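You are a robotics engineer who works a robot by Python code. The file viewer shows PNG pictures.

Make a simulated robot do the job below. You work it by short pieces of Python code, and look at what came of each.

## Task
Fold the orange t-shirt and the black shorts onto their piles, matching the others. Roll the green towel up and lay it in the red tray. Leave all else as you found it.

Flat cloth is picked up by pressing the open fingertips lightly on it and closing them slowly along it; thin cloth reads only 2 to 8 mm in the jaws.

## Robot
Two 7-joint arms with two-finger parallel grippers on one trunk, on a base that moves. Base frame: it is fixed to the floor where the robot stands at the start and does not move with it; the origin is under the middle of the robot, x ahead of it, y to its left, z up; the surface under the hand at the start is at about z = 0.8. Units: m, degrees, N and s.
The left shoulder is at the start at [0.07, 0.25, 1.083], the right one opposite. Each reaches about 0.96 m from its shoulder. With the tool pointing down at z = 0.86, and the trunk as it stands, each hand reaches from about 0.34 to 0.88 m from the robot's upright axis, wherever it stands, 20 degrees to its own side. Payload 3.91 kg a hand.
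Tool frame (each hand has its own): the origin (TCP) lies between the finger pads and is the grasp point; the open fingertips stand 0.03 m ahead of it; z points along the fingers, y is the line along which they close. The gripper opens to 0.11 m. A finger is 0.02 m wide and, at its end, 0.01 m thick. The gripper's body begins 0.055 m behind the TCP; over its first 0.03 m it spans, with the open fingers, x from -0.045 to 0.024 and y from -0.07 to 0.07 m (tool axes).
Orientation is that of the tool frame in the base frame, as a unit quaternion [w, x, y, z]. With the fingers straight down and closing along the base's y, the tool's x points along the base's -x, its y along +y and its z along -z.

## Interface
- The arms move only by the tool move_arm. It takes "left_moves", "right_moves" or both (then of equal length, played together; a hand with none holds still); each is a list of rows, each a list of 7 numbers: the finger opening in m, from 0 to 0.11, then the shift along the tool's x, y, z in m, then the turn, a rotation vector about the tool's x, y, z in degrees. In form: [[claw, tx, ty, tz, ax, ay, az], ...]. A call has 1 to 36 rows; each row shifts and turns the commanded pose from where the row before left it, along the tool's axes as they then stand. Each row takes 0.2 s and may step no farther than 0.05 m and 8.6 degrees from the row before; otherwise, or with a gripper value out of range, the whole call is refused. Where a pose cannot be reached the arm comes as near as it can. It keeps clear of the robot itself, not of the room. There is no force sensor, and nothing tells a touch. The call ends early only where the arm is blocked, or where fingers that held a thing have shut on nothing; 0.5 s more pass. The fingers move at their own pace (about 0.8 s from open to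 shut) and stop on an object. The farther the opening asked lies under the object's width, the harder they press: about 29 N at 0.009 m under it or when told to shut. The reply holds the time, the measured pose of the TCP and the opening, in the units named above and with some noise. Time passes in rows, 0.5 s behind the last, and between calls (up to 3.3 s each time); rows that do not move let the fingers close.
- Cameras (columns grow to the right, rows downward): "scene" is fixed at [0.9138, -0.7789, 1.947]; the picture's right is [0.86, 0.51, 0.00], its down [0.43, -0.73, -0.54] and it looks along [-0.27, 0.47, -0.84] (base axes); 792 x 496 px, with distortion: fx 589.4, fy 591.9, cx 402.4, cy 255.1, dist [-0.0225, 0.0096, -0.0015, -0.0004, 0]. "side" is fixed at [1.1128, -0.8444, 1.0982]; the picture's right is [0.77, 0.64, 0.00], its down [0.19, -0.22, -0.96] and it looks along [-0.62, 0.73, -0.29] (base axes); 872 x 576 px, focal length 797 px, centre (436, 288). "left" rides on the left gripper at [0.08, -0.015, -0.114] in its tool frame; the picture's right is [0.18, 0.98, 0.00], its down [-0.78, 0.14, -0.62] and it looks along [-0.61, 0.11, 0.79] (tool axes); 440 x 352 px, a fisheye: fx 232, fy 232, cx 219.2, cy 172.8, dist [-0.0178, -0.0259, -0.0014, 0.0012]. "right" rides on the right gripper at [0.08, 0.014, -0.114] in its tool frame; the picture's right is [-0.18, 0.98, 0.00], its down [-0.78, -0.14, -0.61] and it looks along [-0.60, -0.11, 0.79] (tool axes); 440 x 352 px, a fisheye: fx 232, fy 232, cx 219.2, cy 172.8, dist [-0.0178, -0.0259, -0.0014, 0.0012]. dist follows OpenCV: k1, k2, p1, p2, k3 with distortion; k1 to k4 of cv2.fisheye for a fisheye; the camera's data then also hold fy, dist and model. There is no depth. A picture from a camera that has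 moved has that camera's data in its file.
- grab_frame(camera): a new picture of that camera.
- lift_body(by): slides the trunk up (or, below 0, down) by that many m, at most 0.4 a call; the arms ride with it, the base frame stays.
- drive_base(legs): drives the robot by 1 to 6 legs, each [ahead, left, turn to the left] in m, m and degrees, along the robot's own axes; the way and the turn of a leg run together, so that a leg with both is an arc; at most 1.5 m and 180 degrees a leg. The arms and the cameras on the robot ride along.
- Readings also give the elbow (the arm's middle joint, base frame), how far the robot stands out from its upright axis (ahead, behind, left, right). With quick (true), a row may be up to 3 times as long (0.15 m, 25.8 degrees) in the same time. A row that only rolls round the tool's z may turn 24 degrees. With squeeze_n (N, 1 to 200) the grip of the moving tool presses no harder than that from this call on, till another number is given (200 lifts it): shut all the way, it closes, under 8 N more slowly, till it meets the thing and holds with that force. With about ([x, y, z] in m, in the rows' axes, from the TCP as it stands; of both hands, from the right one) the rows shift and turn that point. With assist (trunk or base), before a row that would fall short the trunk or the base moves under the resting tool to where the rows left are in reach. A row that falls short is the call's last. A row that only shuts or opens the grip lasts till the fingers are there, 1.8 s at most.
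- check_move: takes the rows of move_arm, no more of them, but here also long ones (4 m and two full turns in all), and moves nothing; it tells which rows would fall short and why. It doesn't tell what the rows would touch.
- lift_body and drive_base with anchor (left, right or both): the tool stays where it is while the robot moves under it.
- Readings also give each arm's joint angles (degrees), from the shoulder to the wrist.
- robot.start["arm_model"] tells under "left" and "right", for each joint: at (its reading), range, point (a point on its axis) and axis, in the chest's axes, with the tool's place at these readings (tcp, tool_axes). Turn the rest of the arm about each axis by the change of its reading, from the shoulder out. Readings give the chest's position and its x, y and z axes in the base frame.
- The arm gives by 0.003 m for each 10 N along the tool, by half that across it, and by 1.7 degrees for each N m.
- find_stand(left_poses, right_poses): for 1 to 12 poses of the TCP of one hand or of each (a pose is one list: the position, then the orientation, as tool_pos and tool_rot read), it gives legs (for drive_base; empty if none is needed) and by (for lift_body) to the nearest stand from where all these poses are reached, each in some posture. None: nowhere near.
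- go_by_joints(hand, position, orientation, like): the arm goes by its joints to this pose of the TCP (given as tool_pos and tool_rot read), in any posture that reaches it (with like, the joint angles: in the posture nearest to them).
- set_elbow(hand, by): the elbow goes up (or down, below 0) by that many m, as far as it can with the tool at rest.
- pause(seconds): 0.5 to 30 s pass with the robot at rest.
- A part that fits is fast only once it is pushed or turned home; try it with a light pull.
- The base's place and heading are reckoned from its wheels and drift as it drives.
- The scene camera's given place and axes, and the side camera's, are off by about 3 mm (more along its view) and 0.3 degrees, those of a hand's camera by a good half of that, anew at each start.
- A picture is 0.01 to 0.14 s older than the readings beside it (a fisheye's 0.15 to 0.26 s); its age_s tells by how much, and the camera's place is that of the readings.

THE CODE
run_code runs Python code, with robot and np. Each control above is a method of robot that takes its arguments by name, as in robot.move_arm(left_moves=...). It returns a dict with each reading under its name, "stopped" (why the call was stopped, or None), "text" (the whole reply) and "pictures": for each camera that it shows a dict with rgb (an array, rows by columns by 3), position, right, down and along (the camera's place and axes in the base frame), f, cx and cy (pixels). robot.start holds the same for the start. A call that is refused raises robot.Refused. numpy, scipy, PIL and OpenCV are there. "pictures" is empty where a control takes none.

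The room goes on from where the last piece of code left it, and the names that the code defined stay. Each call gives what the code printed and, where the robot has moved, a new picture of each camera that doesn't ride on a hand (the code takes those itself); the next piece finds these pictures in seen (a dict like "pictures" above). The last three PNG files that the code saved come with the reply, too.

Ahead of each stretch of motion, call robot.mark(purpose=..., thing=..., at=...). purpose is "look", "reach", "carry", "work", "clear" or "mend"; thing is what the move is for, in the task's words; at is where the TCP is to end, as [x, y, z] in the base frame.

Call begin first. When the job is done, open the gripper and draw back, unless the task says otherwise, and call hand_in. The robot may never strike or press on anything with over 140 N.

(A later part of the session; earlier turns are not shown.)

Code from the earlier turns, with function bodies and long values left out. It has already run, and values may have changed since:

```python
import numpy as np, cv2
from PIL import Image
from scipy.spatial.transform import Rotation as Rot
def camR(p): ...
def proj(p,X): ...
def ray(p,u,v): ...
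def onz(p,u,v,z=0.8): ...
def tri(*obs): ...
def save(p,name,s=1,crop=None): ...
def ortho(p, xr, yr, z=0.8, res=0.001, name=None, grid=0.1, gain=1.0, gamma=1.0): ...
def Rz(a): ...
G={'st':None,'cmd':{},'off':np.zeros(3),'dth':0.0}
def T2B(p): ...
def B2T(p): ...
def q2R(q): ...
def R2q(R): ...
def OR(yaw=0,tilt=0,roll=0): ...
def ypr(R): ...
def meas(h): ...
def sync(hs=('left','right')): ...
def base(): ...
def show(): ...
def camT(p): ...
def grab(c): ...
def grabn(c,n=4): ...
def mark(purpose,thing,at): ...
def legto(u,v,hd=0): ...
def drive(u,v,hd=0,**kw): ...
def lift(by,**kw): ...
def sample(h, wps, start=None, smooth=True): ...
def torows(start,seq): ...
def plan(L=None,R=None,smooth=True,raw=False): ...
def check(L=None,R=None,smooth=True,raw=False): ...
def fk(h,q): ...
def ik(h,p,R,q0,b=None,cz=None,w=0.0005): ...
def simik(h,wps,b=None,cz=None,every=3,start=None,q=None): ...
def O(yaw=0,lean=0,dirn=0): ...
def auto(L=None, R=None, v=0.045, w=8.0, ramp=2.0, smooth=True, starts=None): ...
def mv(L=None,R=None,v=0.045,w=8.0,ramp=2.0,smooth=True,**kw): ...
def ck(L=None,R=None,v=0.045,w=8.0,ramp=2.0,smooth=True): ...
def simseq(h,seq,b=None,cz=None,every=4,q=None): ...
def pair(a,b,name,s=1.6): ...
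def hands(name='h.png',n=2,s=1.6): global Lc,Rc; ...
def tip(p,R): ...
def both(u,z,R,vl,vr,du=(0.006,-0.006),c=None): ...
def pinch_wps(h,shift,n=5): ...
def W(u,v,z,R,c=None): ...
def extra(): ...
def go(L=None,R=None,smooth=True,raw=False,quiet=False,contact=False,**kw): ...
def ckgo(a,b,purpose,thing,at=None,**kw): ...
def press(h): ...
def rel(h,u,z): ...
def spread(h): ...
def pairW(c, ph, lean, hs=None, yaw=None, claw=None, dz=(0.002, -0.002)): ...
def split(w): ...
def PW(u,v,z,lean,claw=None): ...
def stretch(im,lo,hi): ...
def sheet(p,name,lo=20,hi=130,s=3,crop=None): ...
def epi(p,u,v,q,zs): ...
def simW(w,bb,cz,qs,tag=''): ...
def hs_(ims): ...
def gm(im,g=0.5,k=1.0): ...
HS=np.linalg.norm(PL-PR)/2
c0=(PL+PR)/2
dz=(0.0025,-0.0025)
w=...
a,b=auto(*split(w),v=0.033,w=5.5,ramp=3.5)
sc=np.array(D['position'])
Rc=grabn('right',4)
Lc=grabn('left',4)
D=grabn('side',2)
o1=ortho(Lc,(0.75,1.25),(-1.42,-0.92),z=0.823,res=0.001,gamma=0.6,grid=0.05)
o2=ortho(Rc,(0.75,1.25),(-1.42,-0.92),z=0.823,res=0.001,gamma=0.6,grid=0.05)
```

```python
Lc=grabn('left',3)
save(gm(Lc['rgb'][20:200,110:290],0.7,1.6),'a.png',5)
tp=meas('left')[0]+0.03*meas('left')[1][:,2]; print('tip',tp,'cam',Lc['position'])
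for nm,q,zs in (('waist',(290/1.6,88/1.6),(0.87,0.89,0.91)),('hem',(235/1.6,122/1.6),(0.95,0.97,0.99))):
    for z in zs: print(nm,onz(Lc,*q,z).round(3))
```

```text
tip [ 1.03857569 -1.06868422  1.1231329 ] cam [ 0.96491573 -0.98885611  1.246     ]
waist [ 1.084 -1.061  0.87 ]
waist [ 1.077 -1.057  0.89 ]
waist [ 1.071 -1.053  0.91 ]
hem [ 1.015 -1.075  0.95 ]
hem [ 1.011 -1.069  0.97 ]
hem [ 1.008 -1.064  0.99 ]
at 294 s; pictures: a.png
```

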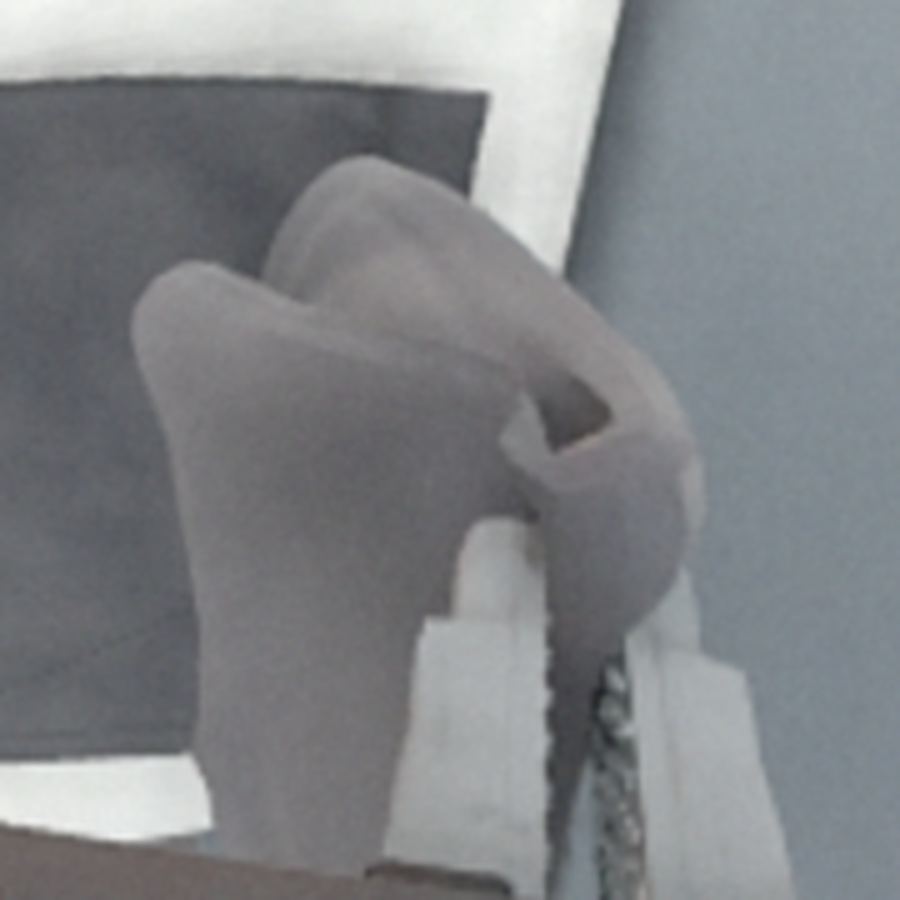

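```python
def pw(u,z,lean,claw=None,vc=-1.171):
    R=O(-90,lean,0)
    return W(u,vc+HS,z+0.003,R,claw),W(u-0.009,vc-HS,z-0.003,R,claw)
w=[pw(1.10,1.115,32),pw(1.135,1.085,36),pw(1.122,1.03,38),pw(1.075,0.98,38),pw(1.01,0.925,36),pw(0.95,0.875,32),pw(0.915,0.848,28)]
a,b=auto(*split(w),v=0.024,w=4,ramp=3)
print(len(a))
ckgo(a,b,'carry','black shorts',contact=True)
hands(n=3)
o1=ortho(Lc,(0.75,1.25),(-1.42,-0.92),z=0.835,res=0.001,gamma=0.6,grid=0.05)
o2=ortho(Rc,(0.75,1.25),(-1.42,-0.92),z=0.835,res=0.001,gamma=0.6,grid=0.05)
save(np.hstack([o1,o2]),'o.png',1.5)
```

```text
21
left [ 0.902  -1.0722  0.8791] [-90.    0.4  28.7] open 0.0083 | d [ 1.1 -1.7  1.6] | q [92.6, 5.4, -122.0, 88.4, 59.7, -58.0, 9.6] elb [ 0.74 -0.76  1.24]
right [ 0.8928 -1.27    0.8734] [-89.7   0.1  28.6] open 0.0088 | d [0.9 1.5 1.9] | q [74.6, 48.3, -99.4, 105.8, -134.9, 61.2, -18.1] elb [ 0.61 -1.57  1.16]
t 298.8 base [ 0.268 -1.033  0.2  ] chest z 1.2338 stopped None
at 299 s; pictures: scene, side, h.png, o.png
```

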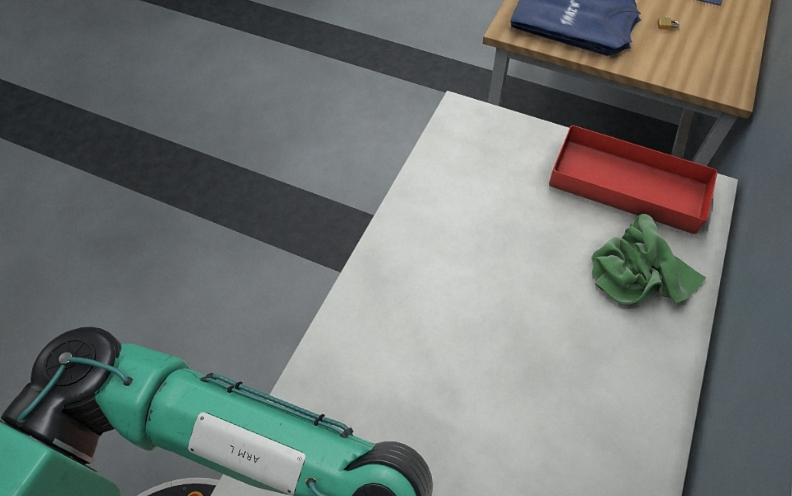

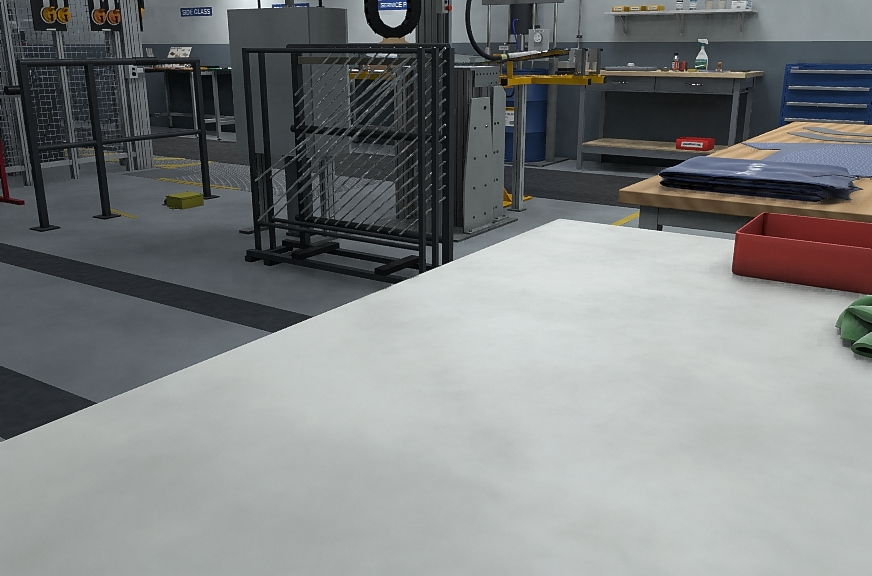

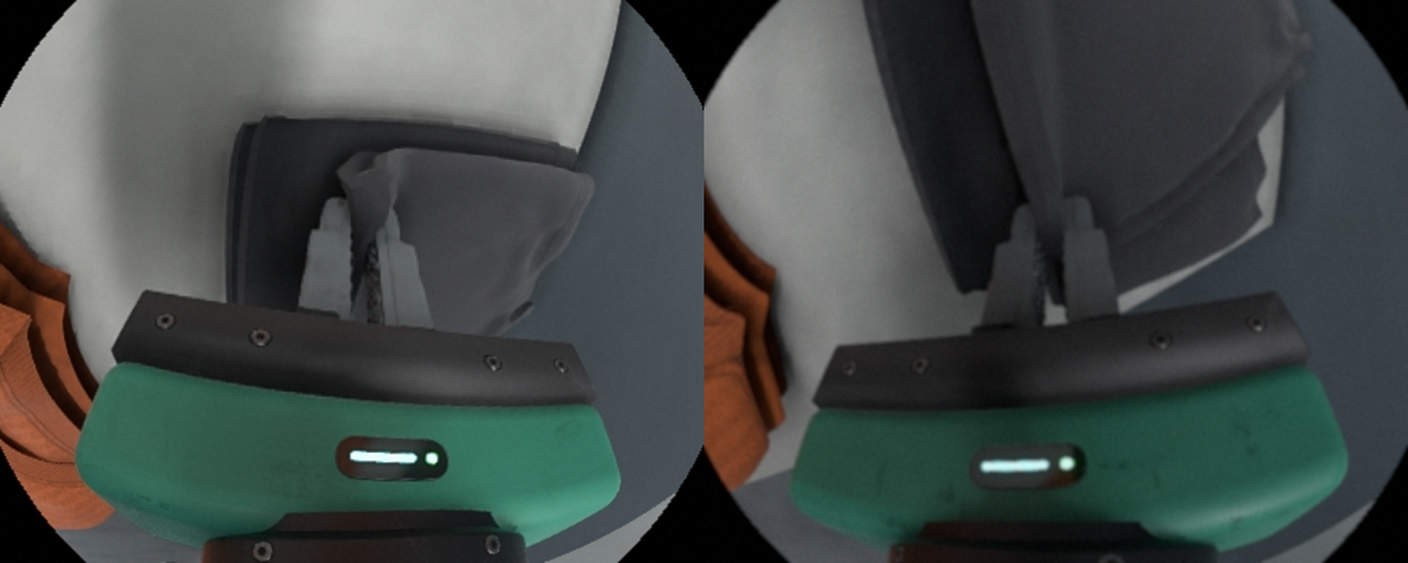

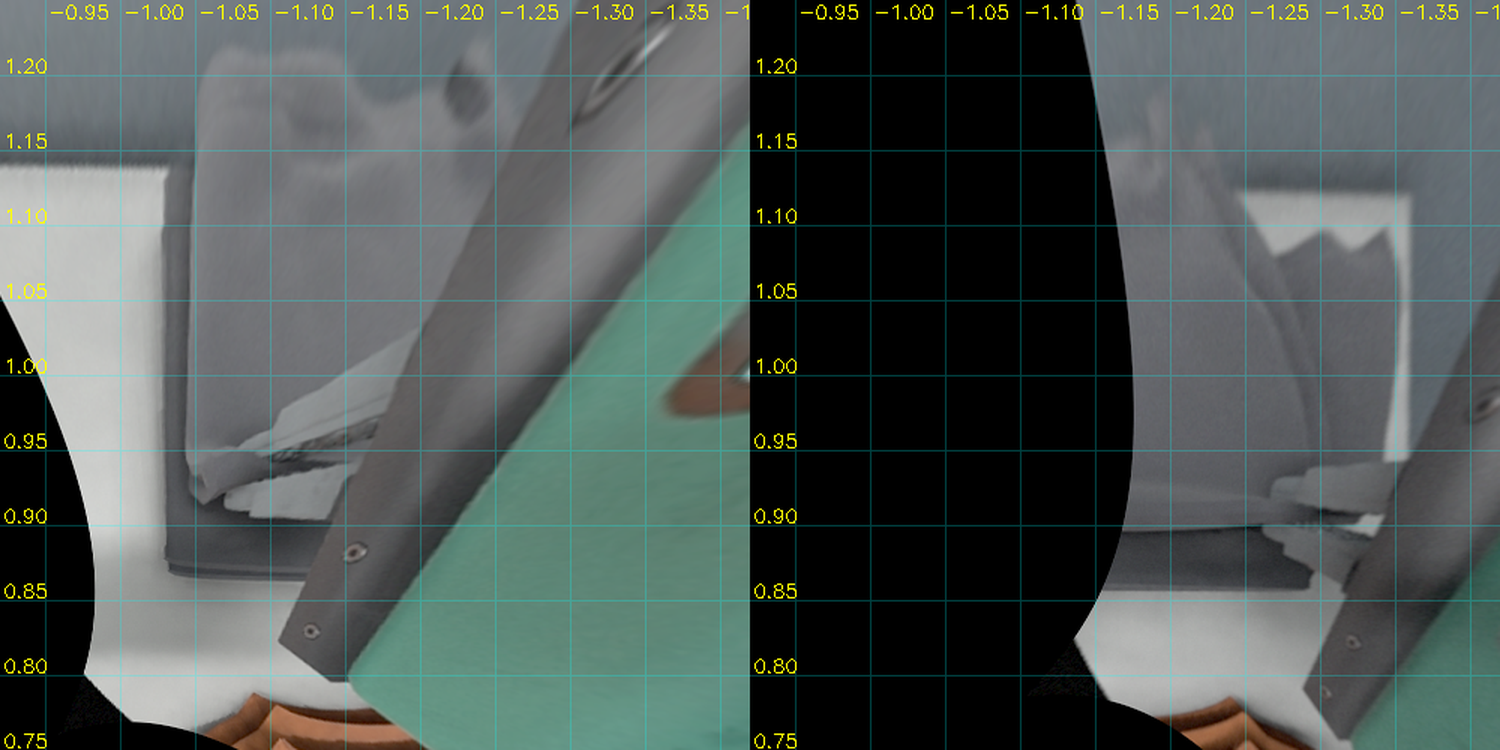

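```python
w=[pw(0.899,0.853,29,vc=-1.163)]
a,b=auto(*split(w),v=0.009)
ckgo(a,b,'carry','black shorts',contact=True,quiet=True)
hands(n=3)
o1=ortho(Lc,(0.75,1.25),(-1.42,-0.92),z=0.84,res=0.001,gamma=0.6,grid=0.05)
o2=ortho(Rc,(0.75,1.25),(-1.42,-0.92),z=0.84,res=0.001,gamma=0.6,grid=0.05)
save(np.hstack([o1,o2]),'o.png',1.5); show()
```

```text
left [ 0.8851 -1.0646  0.8828] [-90.2   0.1  29.2] open 0.0082 | d [ 0.7 -2.1  0.6] | q [93.3, 6.7, -122.2, 92.6, 57.7, -59.5, 12.3] elb [ 0.74 -0.75  1.25]
right [ 0.8759 -1.2628  0.8773] [-89.7  -0.1  28.9] open 0.0087 | d [0.5 0.7 1.1] | q [74.2, 48.9, -99.3, 109.1, -136.6, 63.0, -15.6] elb [ 0.61 -1.57  1.16]
t 300.1 base [ 0.268 -1.034  0.2  ] chest z 1.2337 stopped None
at 300 s; pictures: scene, side, h.png, o.png
```

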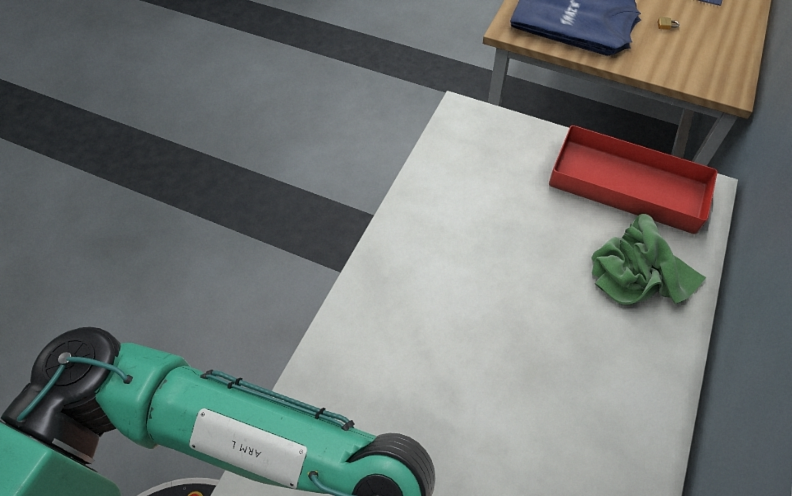

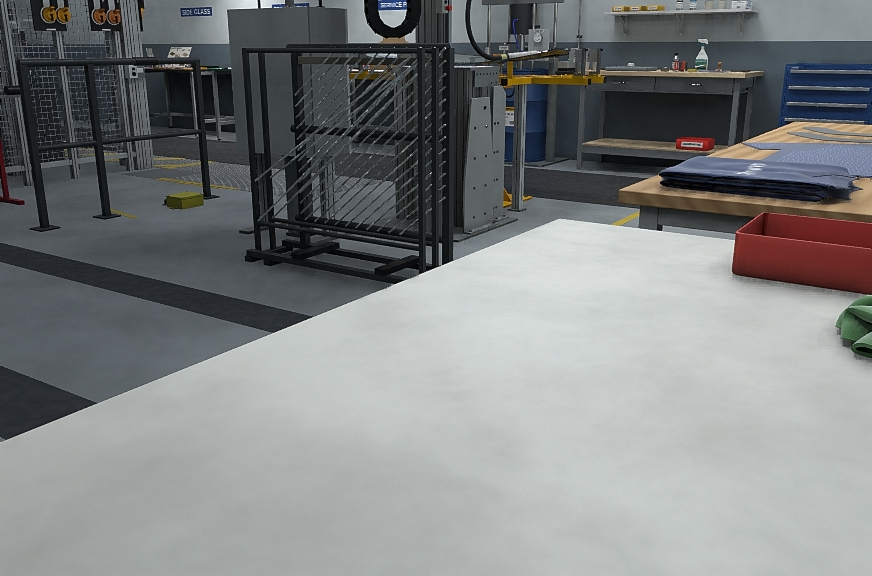

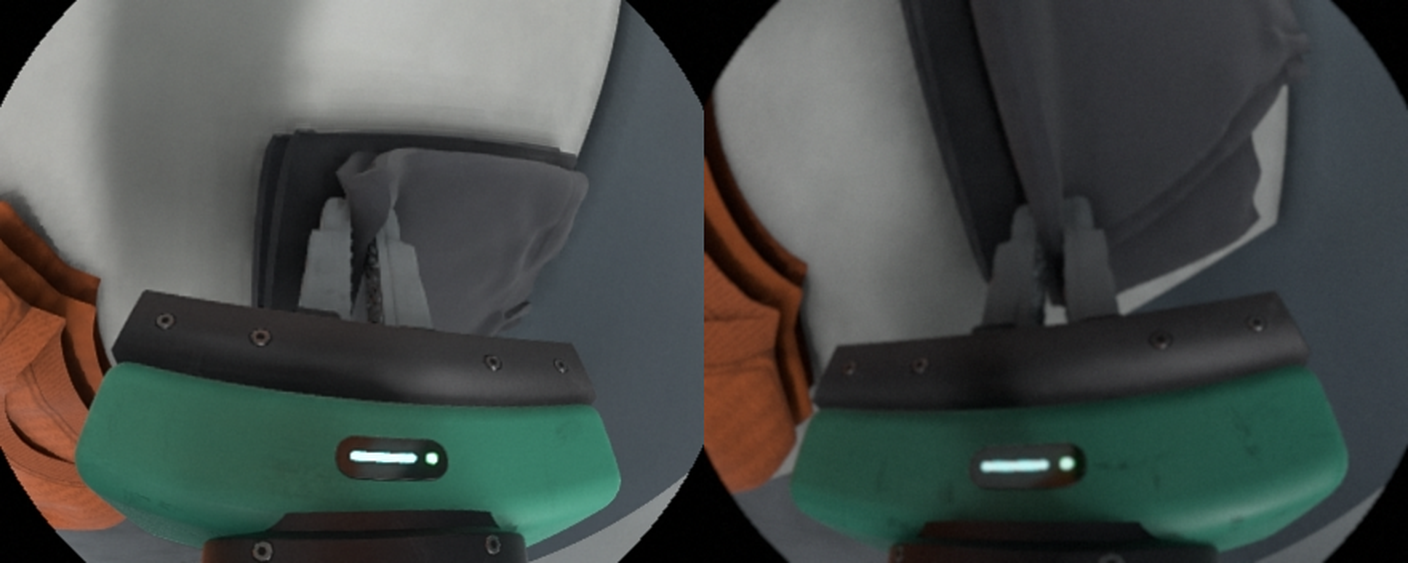

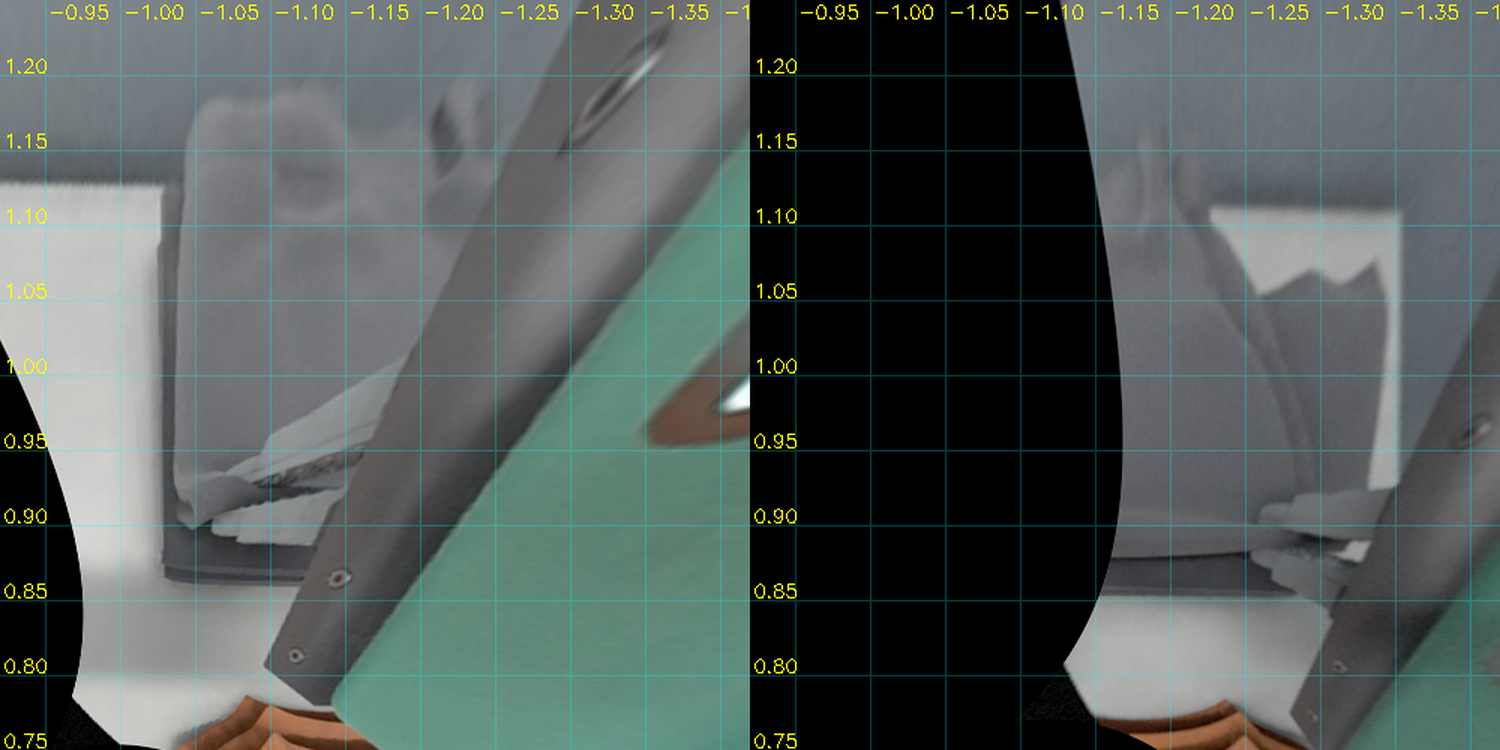

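```python
w=[(3,)+tuple([pw(0.896,0.859,29,0.028,vc=-1.163)]),(3,)+tuple([pw(0.857,0.862,27,0.032,vc=-1.163)]),(2,)+tuple([pw(0.85,0.91,22,0.04,vc=-1.158)]),(4,)+tuple([pw(0.89,1.04,12,0.05,vc=-1.13)])]
a=sample('left',[(n,)+x[0] for n,x in w]); b=sample('right',[(n,)+x[1] for n,x in w])
ckgo(a,b,'clear','black shorts',contact=True)
hands(n=4)
o1=ortho(Lc,(0.75,1.25),(-1.42,-0.92),z=0.845,res=0.001,gamma=0.6,grid=0.05)
o2=ortho(Rc,(0.75,1.25),(-1.42,-0.92),z=0.845,res=0.001,gamma=0.6,grid=0.05)
save(np.hstack([o1,o2]),'o.png',1.5)
```

```text
left [ 0.8836 -1.0276  1.0719] [-90.2   0.1  11.9] open 0.0502 | d [-0.2  1.9 -0.4] | q [107.5, 16.1, -108.7, 93.3, 94.4, -72.4, -14.7] elb [ 0.71 -0.69  1.34]
right [ 0.8741 -1.2294  1.0664] [-89.8  -0.1  11.9] open 0.0508 | d [-0.7  1.1  0.1] | q [92.8, 44.2, -90.5, 106.2, -98.4, 85.1, -27.7] elb [ 0.64 -1.55  1.25]
t 303.7 base [ 0.268 -1.033  0.2  ] chest z 1.2341 stopped None
at 304 s; pictures: scene, side, h.png, o.png
```

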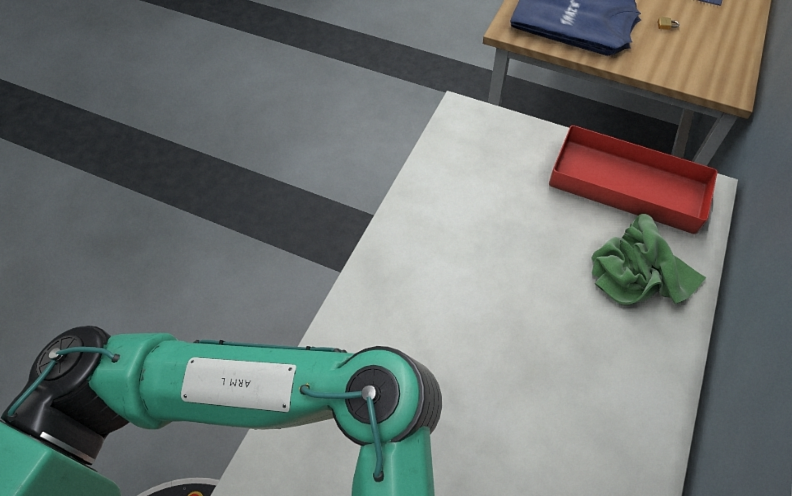

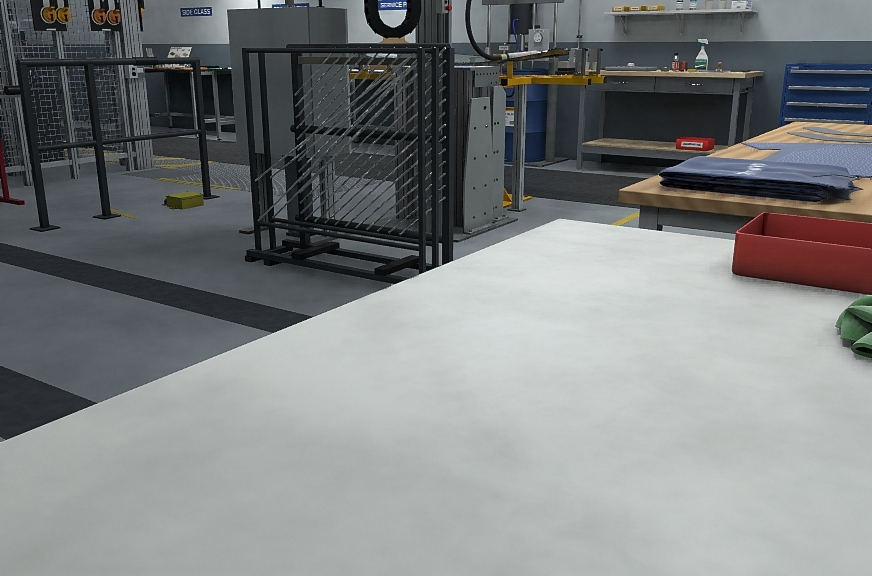

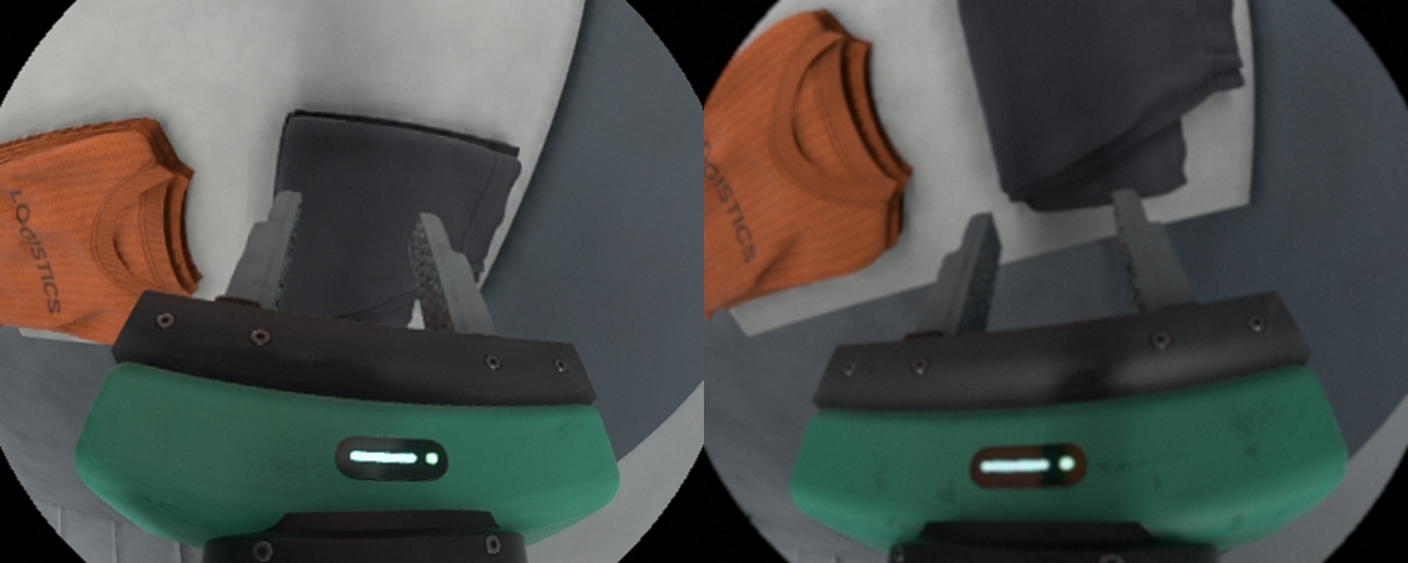

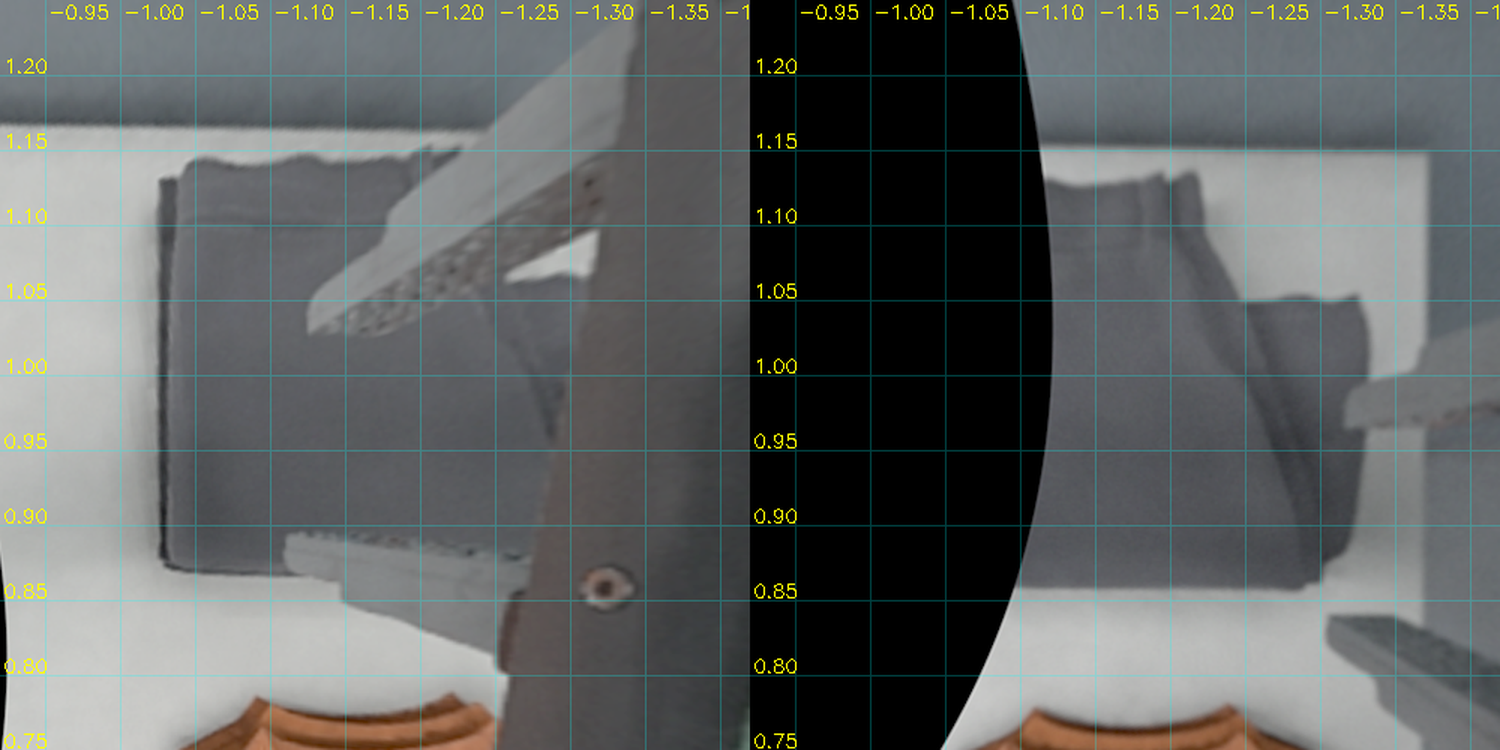

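```python
S=grabn('scene',12); D=grabn('side',8)
crop=S['rgb'][195:325,575:725]
im=Image.fromarray(crop).resize((150*8,130*8),Image.BICUBIC)
arr=np.array(im).astype(float)
g=arr[...,1]*1.3-0.15*arr[...,0]-0.15*arr[...,2]
save(np.clip((arr-10)*1.8,0,255).astype(np.uint8),'a.png')
ortho(S,(0.7,1.25),(-0.2,0.4),z=0.82,res=0.0006,name='o.png',grid=0.05)
save(D['rgb'][190:380,720:872],'b.png',5)
```

```text
at 304 s; pictures: a.png, o.png, b.png
```

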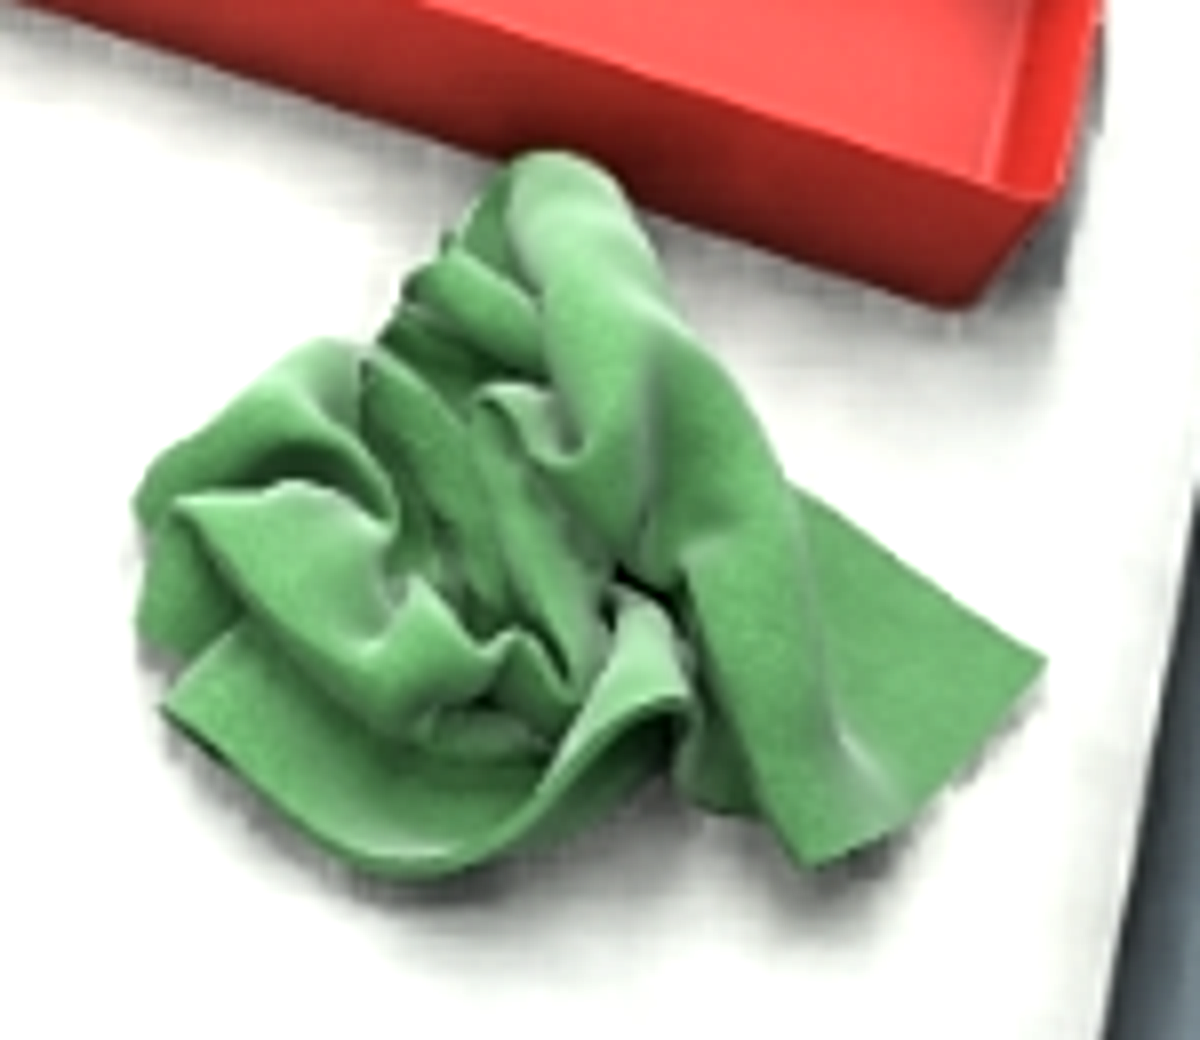

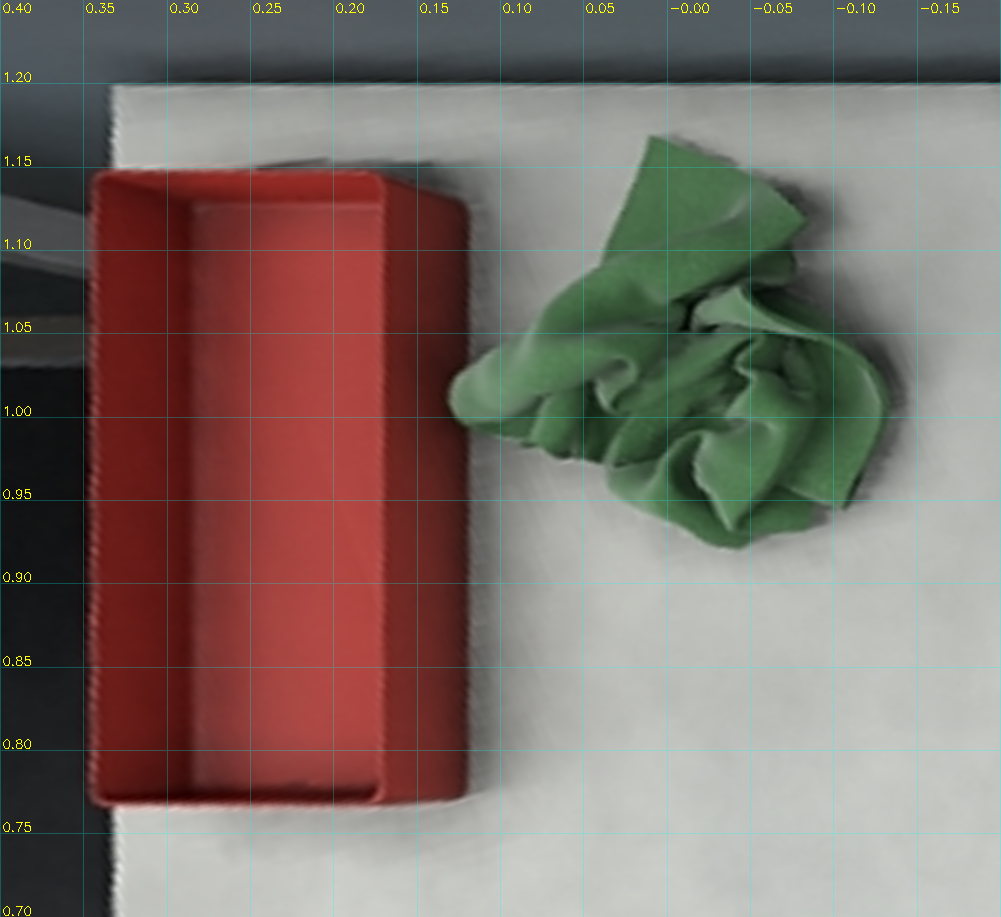

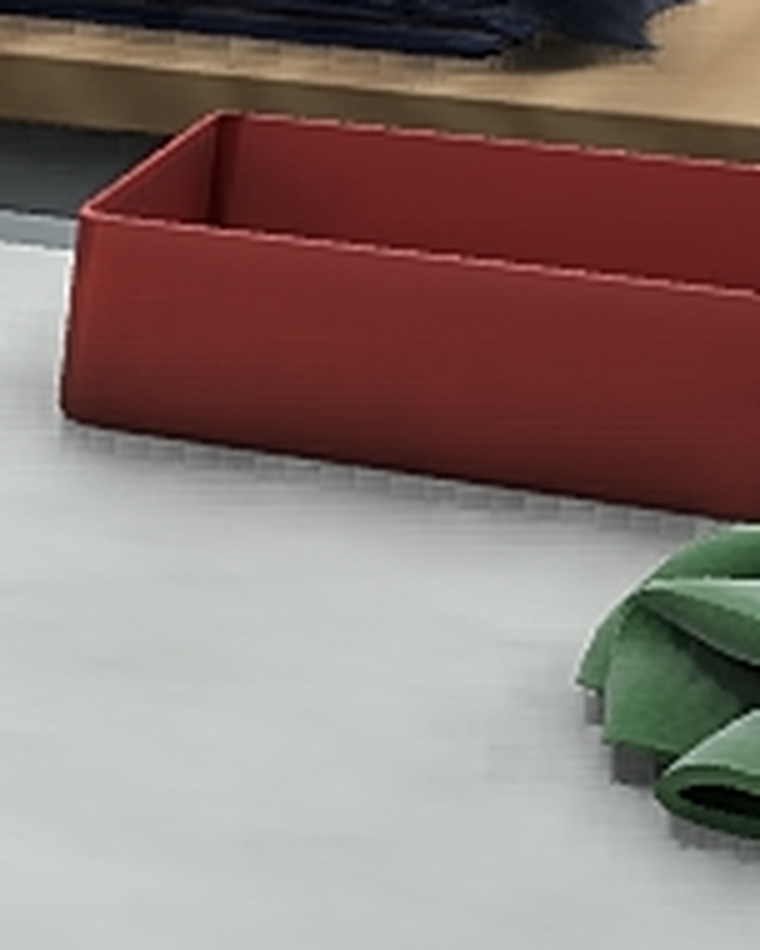

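```python
def px(x,y): return (575+x/8-0.5,195+y/8-0.5)
for nm,q in (('A',(1047,660)),('E1',(790,482)),('E2a',(905,818)),('K',(810,868))):
    print(nm,onz(S,*px(*q),0.803).round(4),onz(S,*px(*q),0.812).round(4))
b2=np.array([0.275,-0.22,0]); d=b2-base(); d[2]=0
st={h:[G['cmd'][h][0]+d,G['cmd'][h][1],0.05] for h in ('left','right')}
RA_=O(-203,36,-23)
a,_=auto([W(1.02,-0.06,0.98,O(-160,25,-15)),W(1.13,0.02,0.88,RA_),W(1.158,0.012,0.81,RA_)],None,starts=st)
q=simseq('left',a,b=b2,every=4)
st2={'left':list(a[-1])}
a2,_=auto([W(1.12,0.0,0.95,O(-203,45,-23)),W(1.0,-0.08,1.2,O(-195,65,-15)),W(0.9,-0.15,1.4,O(-190,80,-10))],None,starts=st2)
simseq('left',a2,b=b2,q=q,every=4)
```

```text
A [1.1737 0.023  0.803 ] [1.1709 0.0159 0.812 ]
E1 [1.0958 0.0537 0.803 ] [1.0936 0.0464 0.812 ]
E2a [ 1.1452 -0.0451  0.803 ] [ 1.1427 -0.0516  0.812 ]
K [ 1.1238 -0.0717  0.803 ] [ 1.1214 -0.078   0.812 ]
left 4 [ 0.93 -0.16  1.06] q [ 107.   22. -112.   94.   88.  -68.  -43.] err 0.000 0.0 elb [0.7  0.17 1.34]
left 8 [ 0.98 -0.09  1.03] q [ 103.   29. -115.   90.   83.  -58.  -81.] err 0.000 0.0 elb [0.69 0.21 1.31]
left 12 [ 1.05 -0.02  0.98] q [  97.   33. -116.   80.   82.  -44. -122.] err 0.000 0.0 elb [0.68 0.23 1.27]
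left 16 [1.12 0.03 0.89] q [  82.   28. -109.   56.   90.  -31. -170.] err 0.002 1.3 elb [0.7  0.2  1.18]
left 17 [1.14 0.02 0.85] q [  79.   25. -110.   50.   90.  -28. -170.] err 0.006 3.1 elb [0.71 0.18 1.16]
left 18 [1.14 0.02 0.83] q [  77.   23. -110.   47.   90.  -27. -170.] err 0.008 4.0 elb [0.71 0.17 1.15]
left 1 [1.14 0.02 0.85] q [  79.   24. -110.   49.   90.  -27. -170.] err 0.005 2.9 elb [0.71 0.18 1.16]
left 4 [1.1  0.01 0.97] q [  89.   35. -110.   72.   77.  -28. -154.] err 0.000 0.0 elb [0.68 0.25 1.22]
left 8 [ 1.03 -0.03  1.11] q [  96.   45. -101.   98.   47.  -42. -121.] err 0.000 0.0 elb [0.64 0.3  1.26]
left 12 [ 0.95 -0.09  1.25] q [ 104.   44.  -93.  114.   39.  -60. -106.] err 0.000 0.0 elb [0.63 0.3  1.31]
left 16 [ 0.88 -0.14  1.39] q [116.  37. -86. 120.  41. -76. -99.] err 0.000 0.0 elb [0.64 0.26 1.38]
left 17 [ 0.87 -0.14  1.41] q [117.  36. -86. 120.  41. -77. -99.] err 0.000 0.0 elb [0.64 0.25 1.39]
at 304 s; pictures: none, as the robot has not moved
```

```python
mark('reach','green towel',G['cmd']['left'][0]+np.array([0.004,0.823,0]))
drive(0.272,-0.21,0); print(extra())
S=grabn('scene',3)
# odometry check against the scene camera: fingertips
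im=S['rgb'].copy()
for h in ('left','right'):
    p,R,c=meas(h)
    for s in (-1,1):
        q=proj(S,p+0.03*R[:,2]+s*(c/2+0.005)*R[:,1]); print(h,q.round(1))
RA_=O(-190,36,-10)
a,_=auto([W(1.0,-0.08,0.99,O(-150,25,-8)),W(1.125,0.018,0.89,RA_),W(1.158,0.012,0.81,RA_)],None)
check(a,None,raw=True)
```

```text
left [ 0.891  -0.2027  1.0717] [-91.2   0.1  11.9] open 0.0502 | d [0. 0. 0.] | q [107.5, 16.2, -108.7, 93.4, 94.4, -72.4, -14.6] elb [0.72 0.14 1.34]
right [ 0.878  -0.4048  1.0668] [-90.7  -0.1  12. ] open 0.0508 | d [0. 0. 0.] | q [92.8, 44.2, -90.5, 106.2, -98.4, 85.1, -27.7] elb [ 0.64 -0.72  1.25]
t 308.5 base [ 0.274 -0.198 -0.7  ] chest z 1.2342 stopped None
[]
left [573.  250.7]
left [606.1 258.5]
right [532.9 341.2]
right [568.7 351.9]
left rows 16 max step 0.041 turn 8.0
every row is in reach
at 308 s; pictures: scene, side
```

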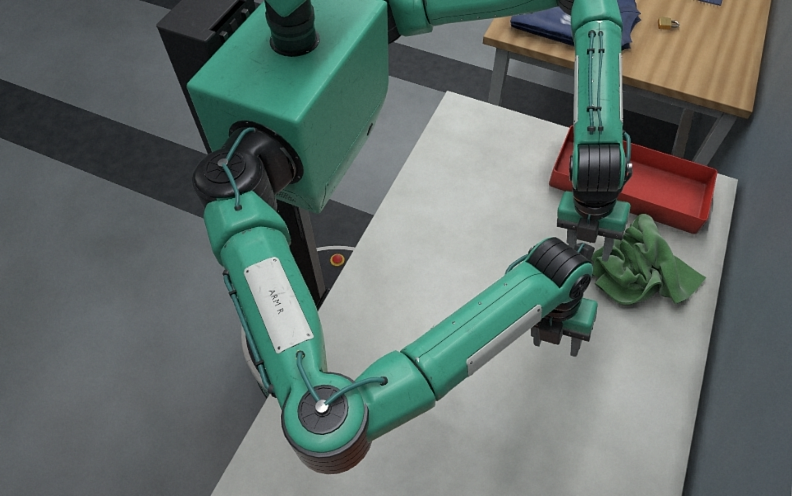

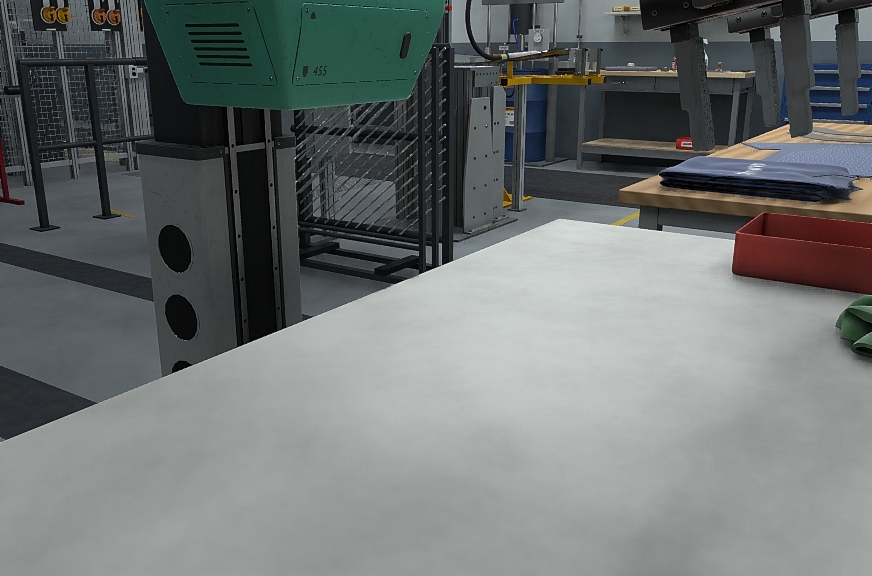

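```python
S=grabn('scene',4); D=grabn('side',3)
def overlay(P,crop,s,hs=('left','right')):
    x0,y0,x1,y1=crop
    im=cv2.resize(gm(P['rgb'][y0:y1,x0:x1],0.7,1.2),None,fx=s,fy=s,interpolation=cv2.INTER_CUBIC)
    for h in hs:
        p,R,c=meas(h)
        for sg in (-1,1):
            pts=[p+0.03*R[:,2]+sg*(c/2+t)*R[:,1]+x*R[:,0] for t,x in ((0,-0.01),(0,0.01),(0.01,0.01),(0.01,-0.01))]
            q=((proj(P,np.array(pts))+0.5-[x0,y0])*s).round().astype(np.int32)
            cv2.polylines(im,[q],True,(255,255,0),1)
    return im
save(overlay(S,(515,225,635,375),7),'a.png'); save(overlay(D,(660,70,872,170),6),'b.png')
```

```text
at 308 s; pictures: a.png, b.png
```

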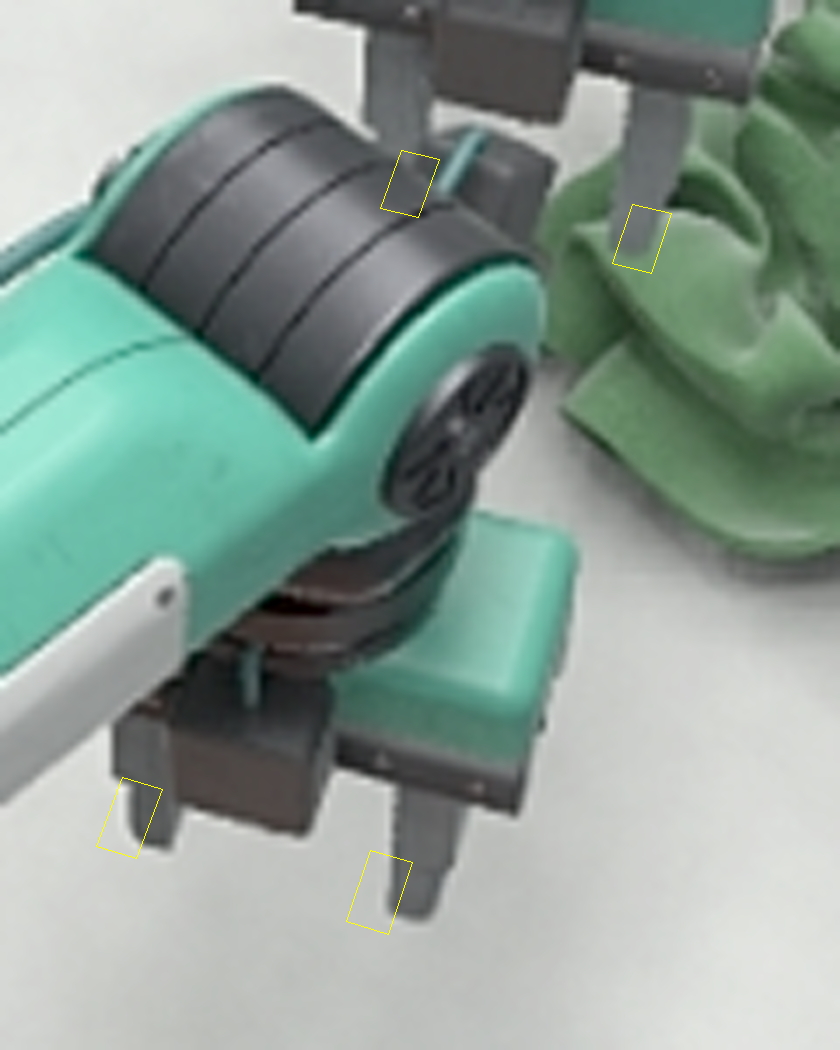

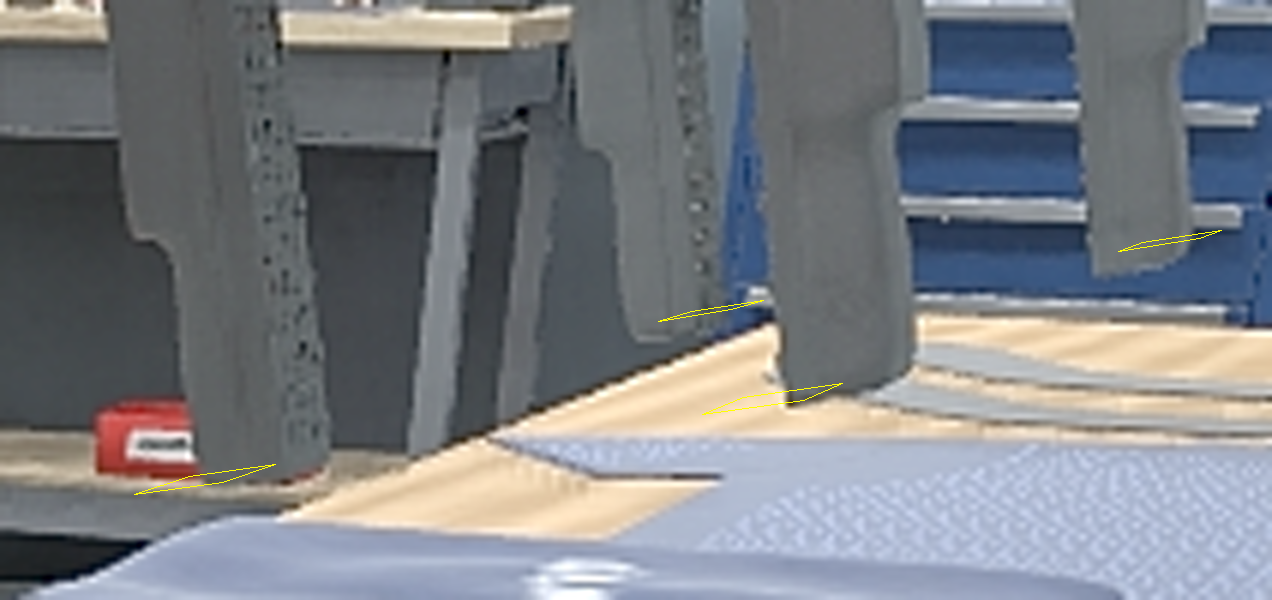

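```python
def leanR(R,lean,dirn):
    ax=Rz(np.radians(dirn))@np.array([0,-1.,0]); return Rot.from_rotvec(ax*np.radians(lean)).as_matrix()@R
RA_=leanR(O(-190,35,-10),3,-100)
a,_=auto([W(1.0,-0.09,0.99,O(-150,25,-8)),W(1.11,0.012,0.915,O(-185,34,-12)),W(1.145,0.02,0.85,RA_,0.048)],None)
ckgo(a,None,'reach','green towel')
Lc=grabn('left',4); save(gm(Lc['rgb'],0.8,1.2),'a.png',2.5)
ortho(Lc,(1.0,1.22),(-0.12,0.14),z=0.807,res=0.0003,name='o.png',grid=0.02)
```

```text
left [1.1285 0.0242 0.8744] [172.2 -34.7   3.6] open 0.0502 | d [ 0.2 -0.  -0.1] | q [84.8, 25.5, -115.8, 56.2, 84.8, -31.3, -146.7] elb [0.72 0.2  1.19]
right [ 0.8781 -0.4047  1.0668] [-90.7   0.   11.9] open 0.0508 | d [0.1 0.1 0. ] | q [92.9, 44.2, -90.5, 106.3, -98.3, 85.2, -27.7] elb [ 0.64 -0.72  1.25]
t 312.5 base [ 0.274 -0.198 -0.7  ] chest z 1.2332 stopped None
at 313 s; pictures: scene, side, a.png, o.png
```

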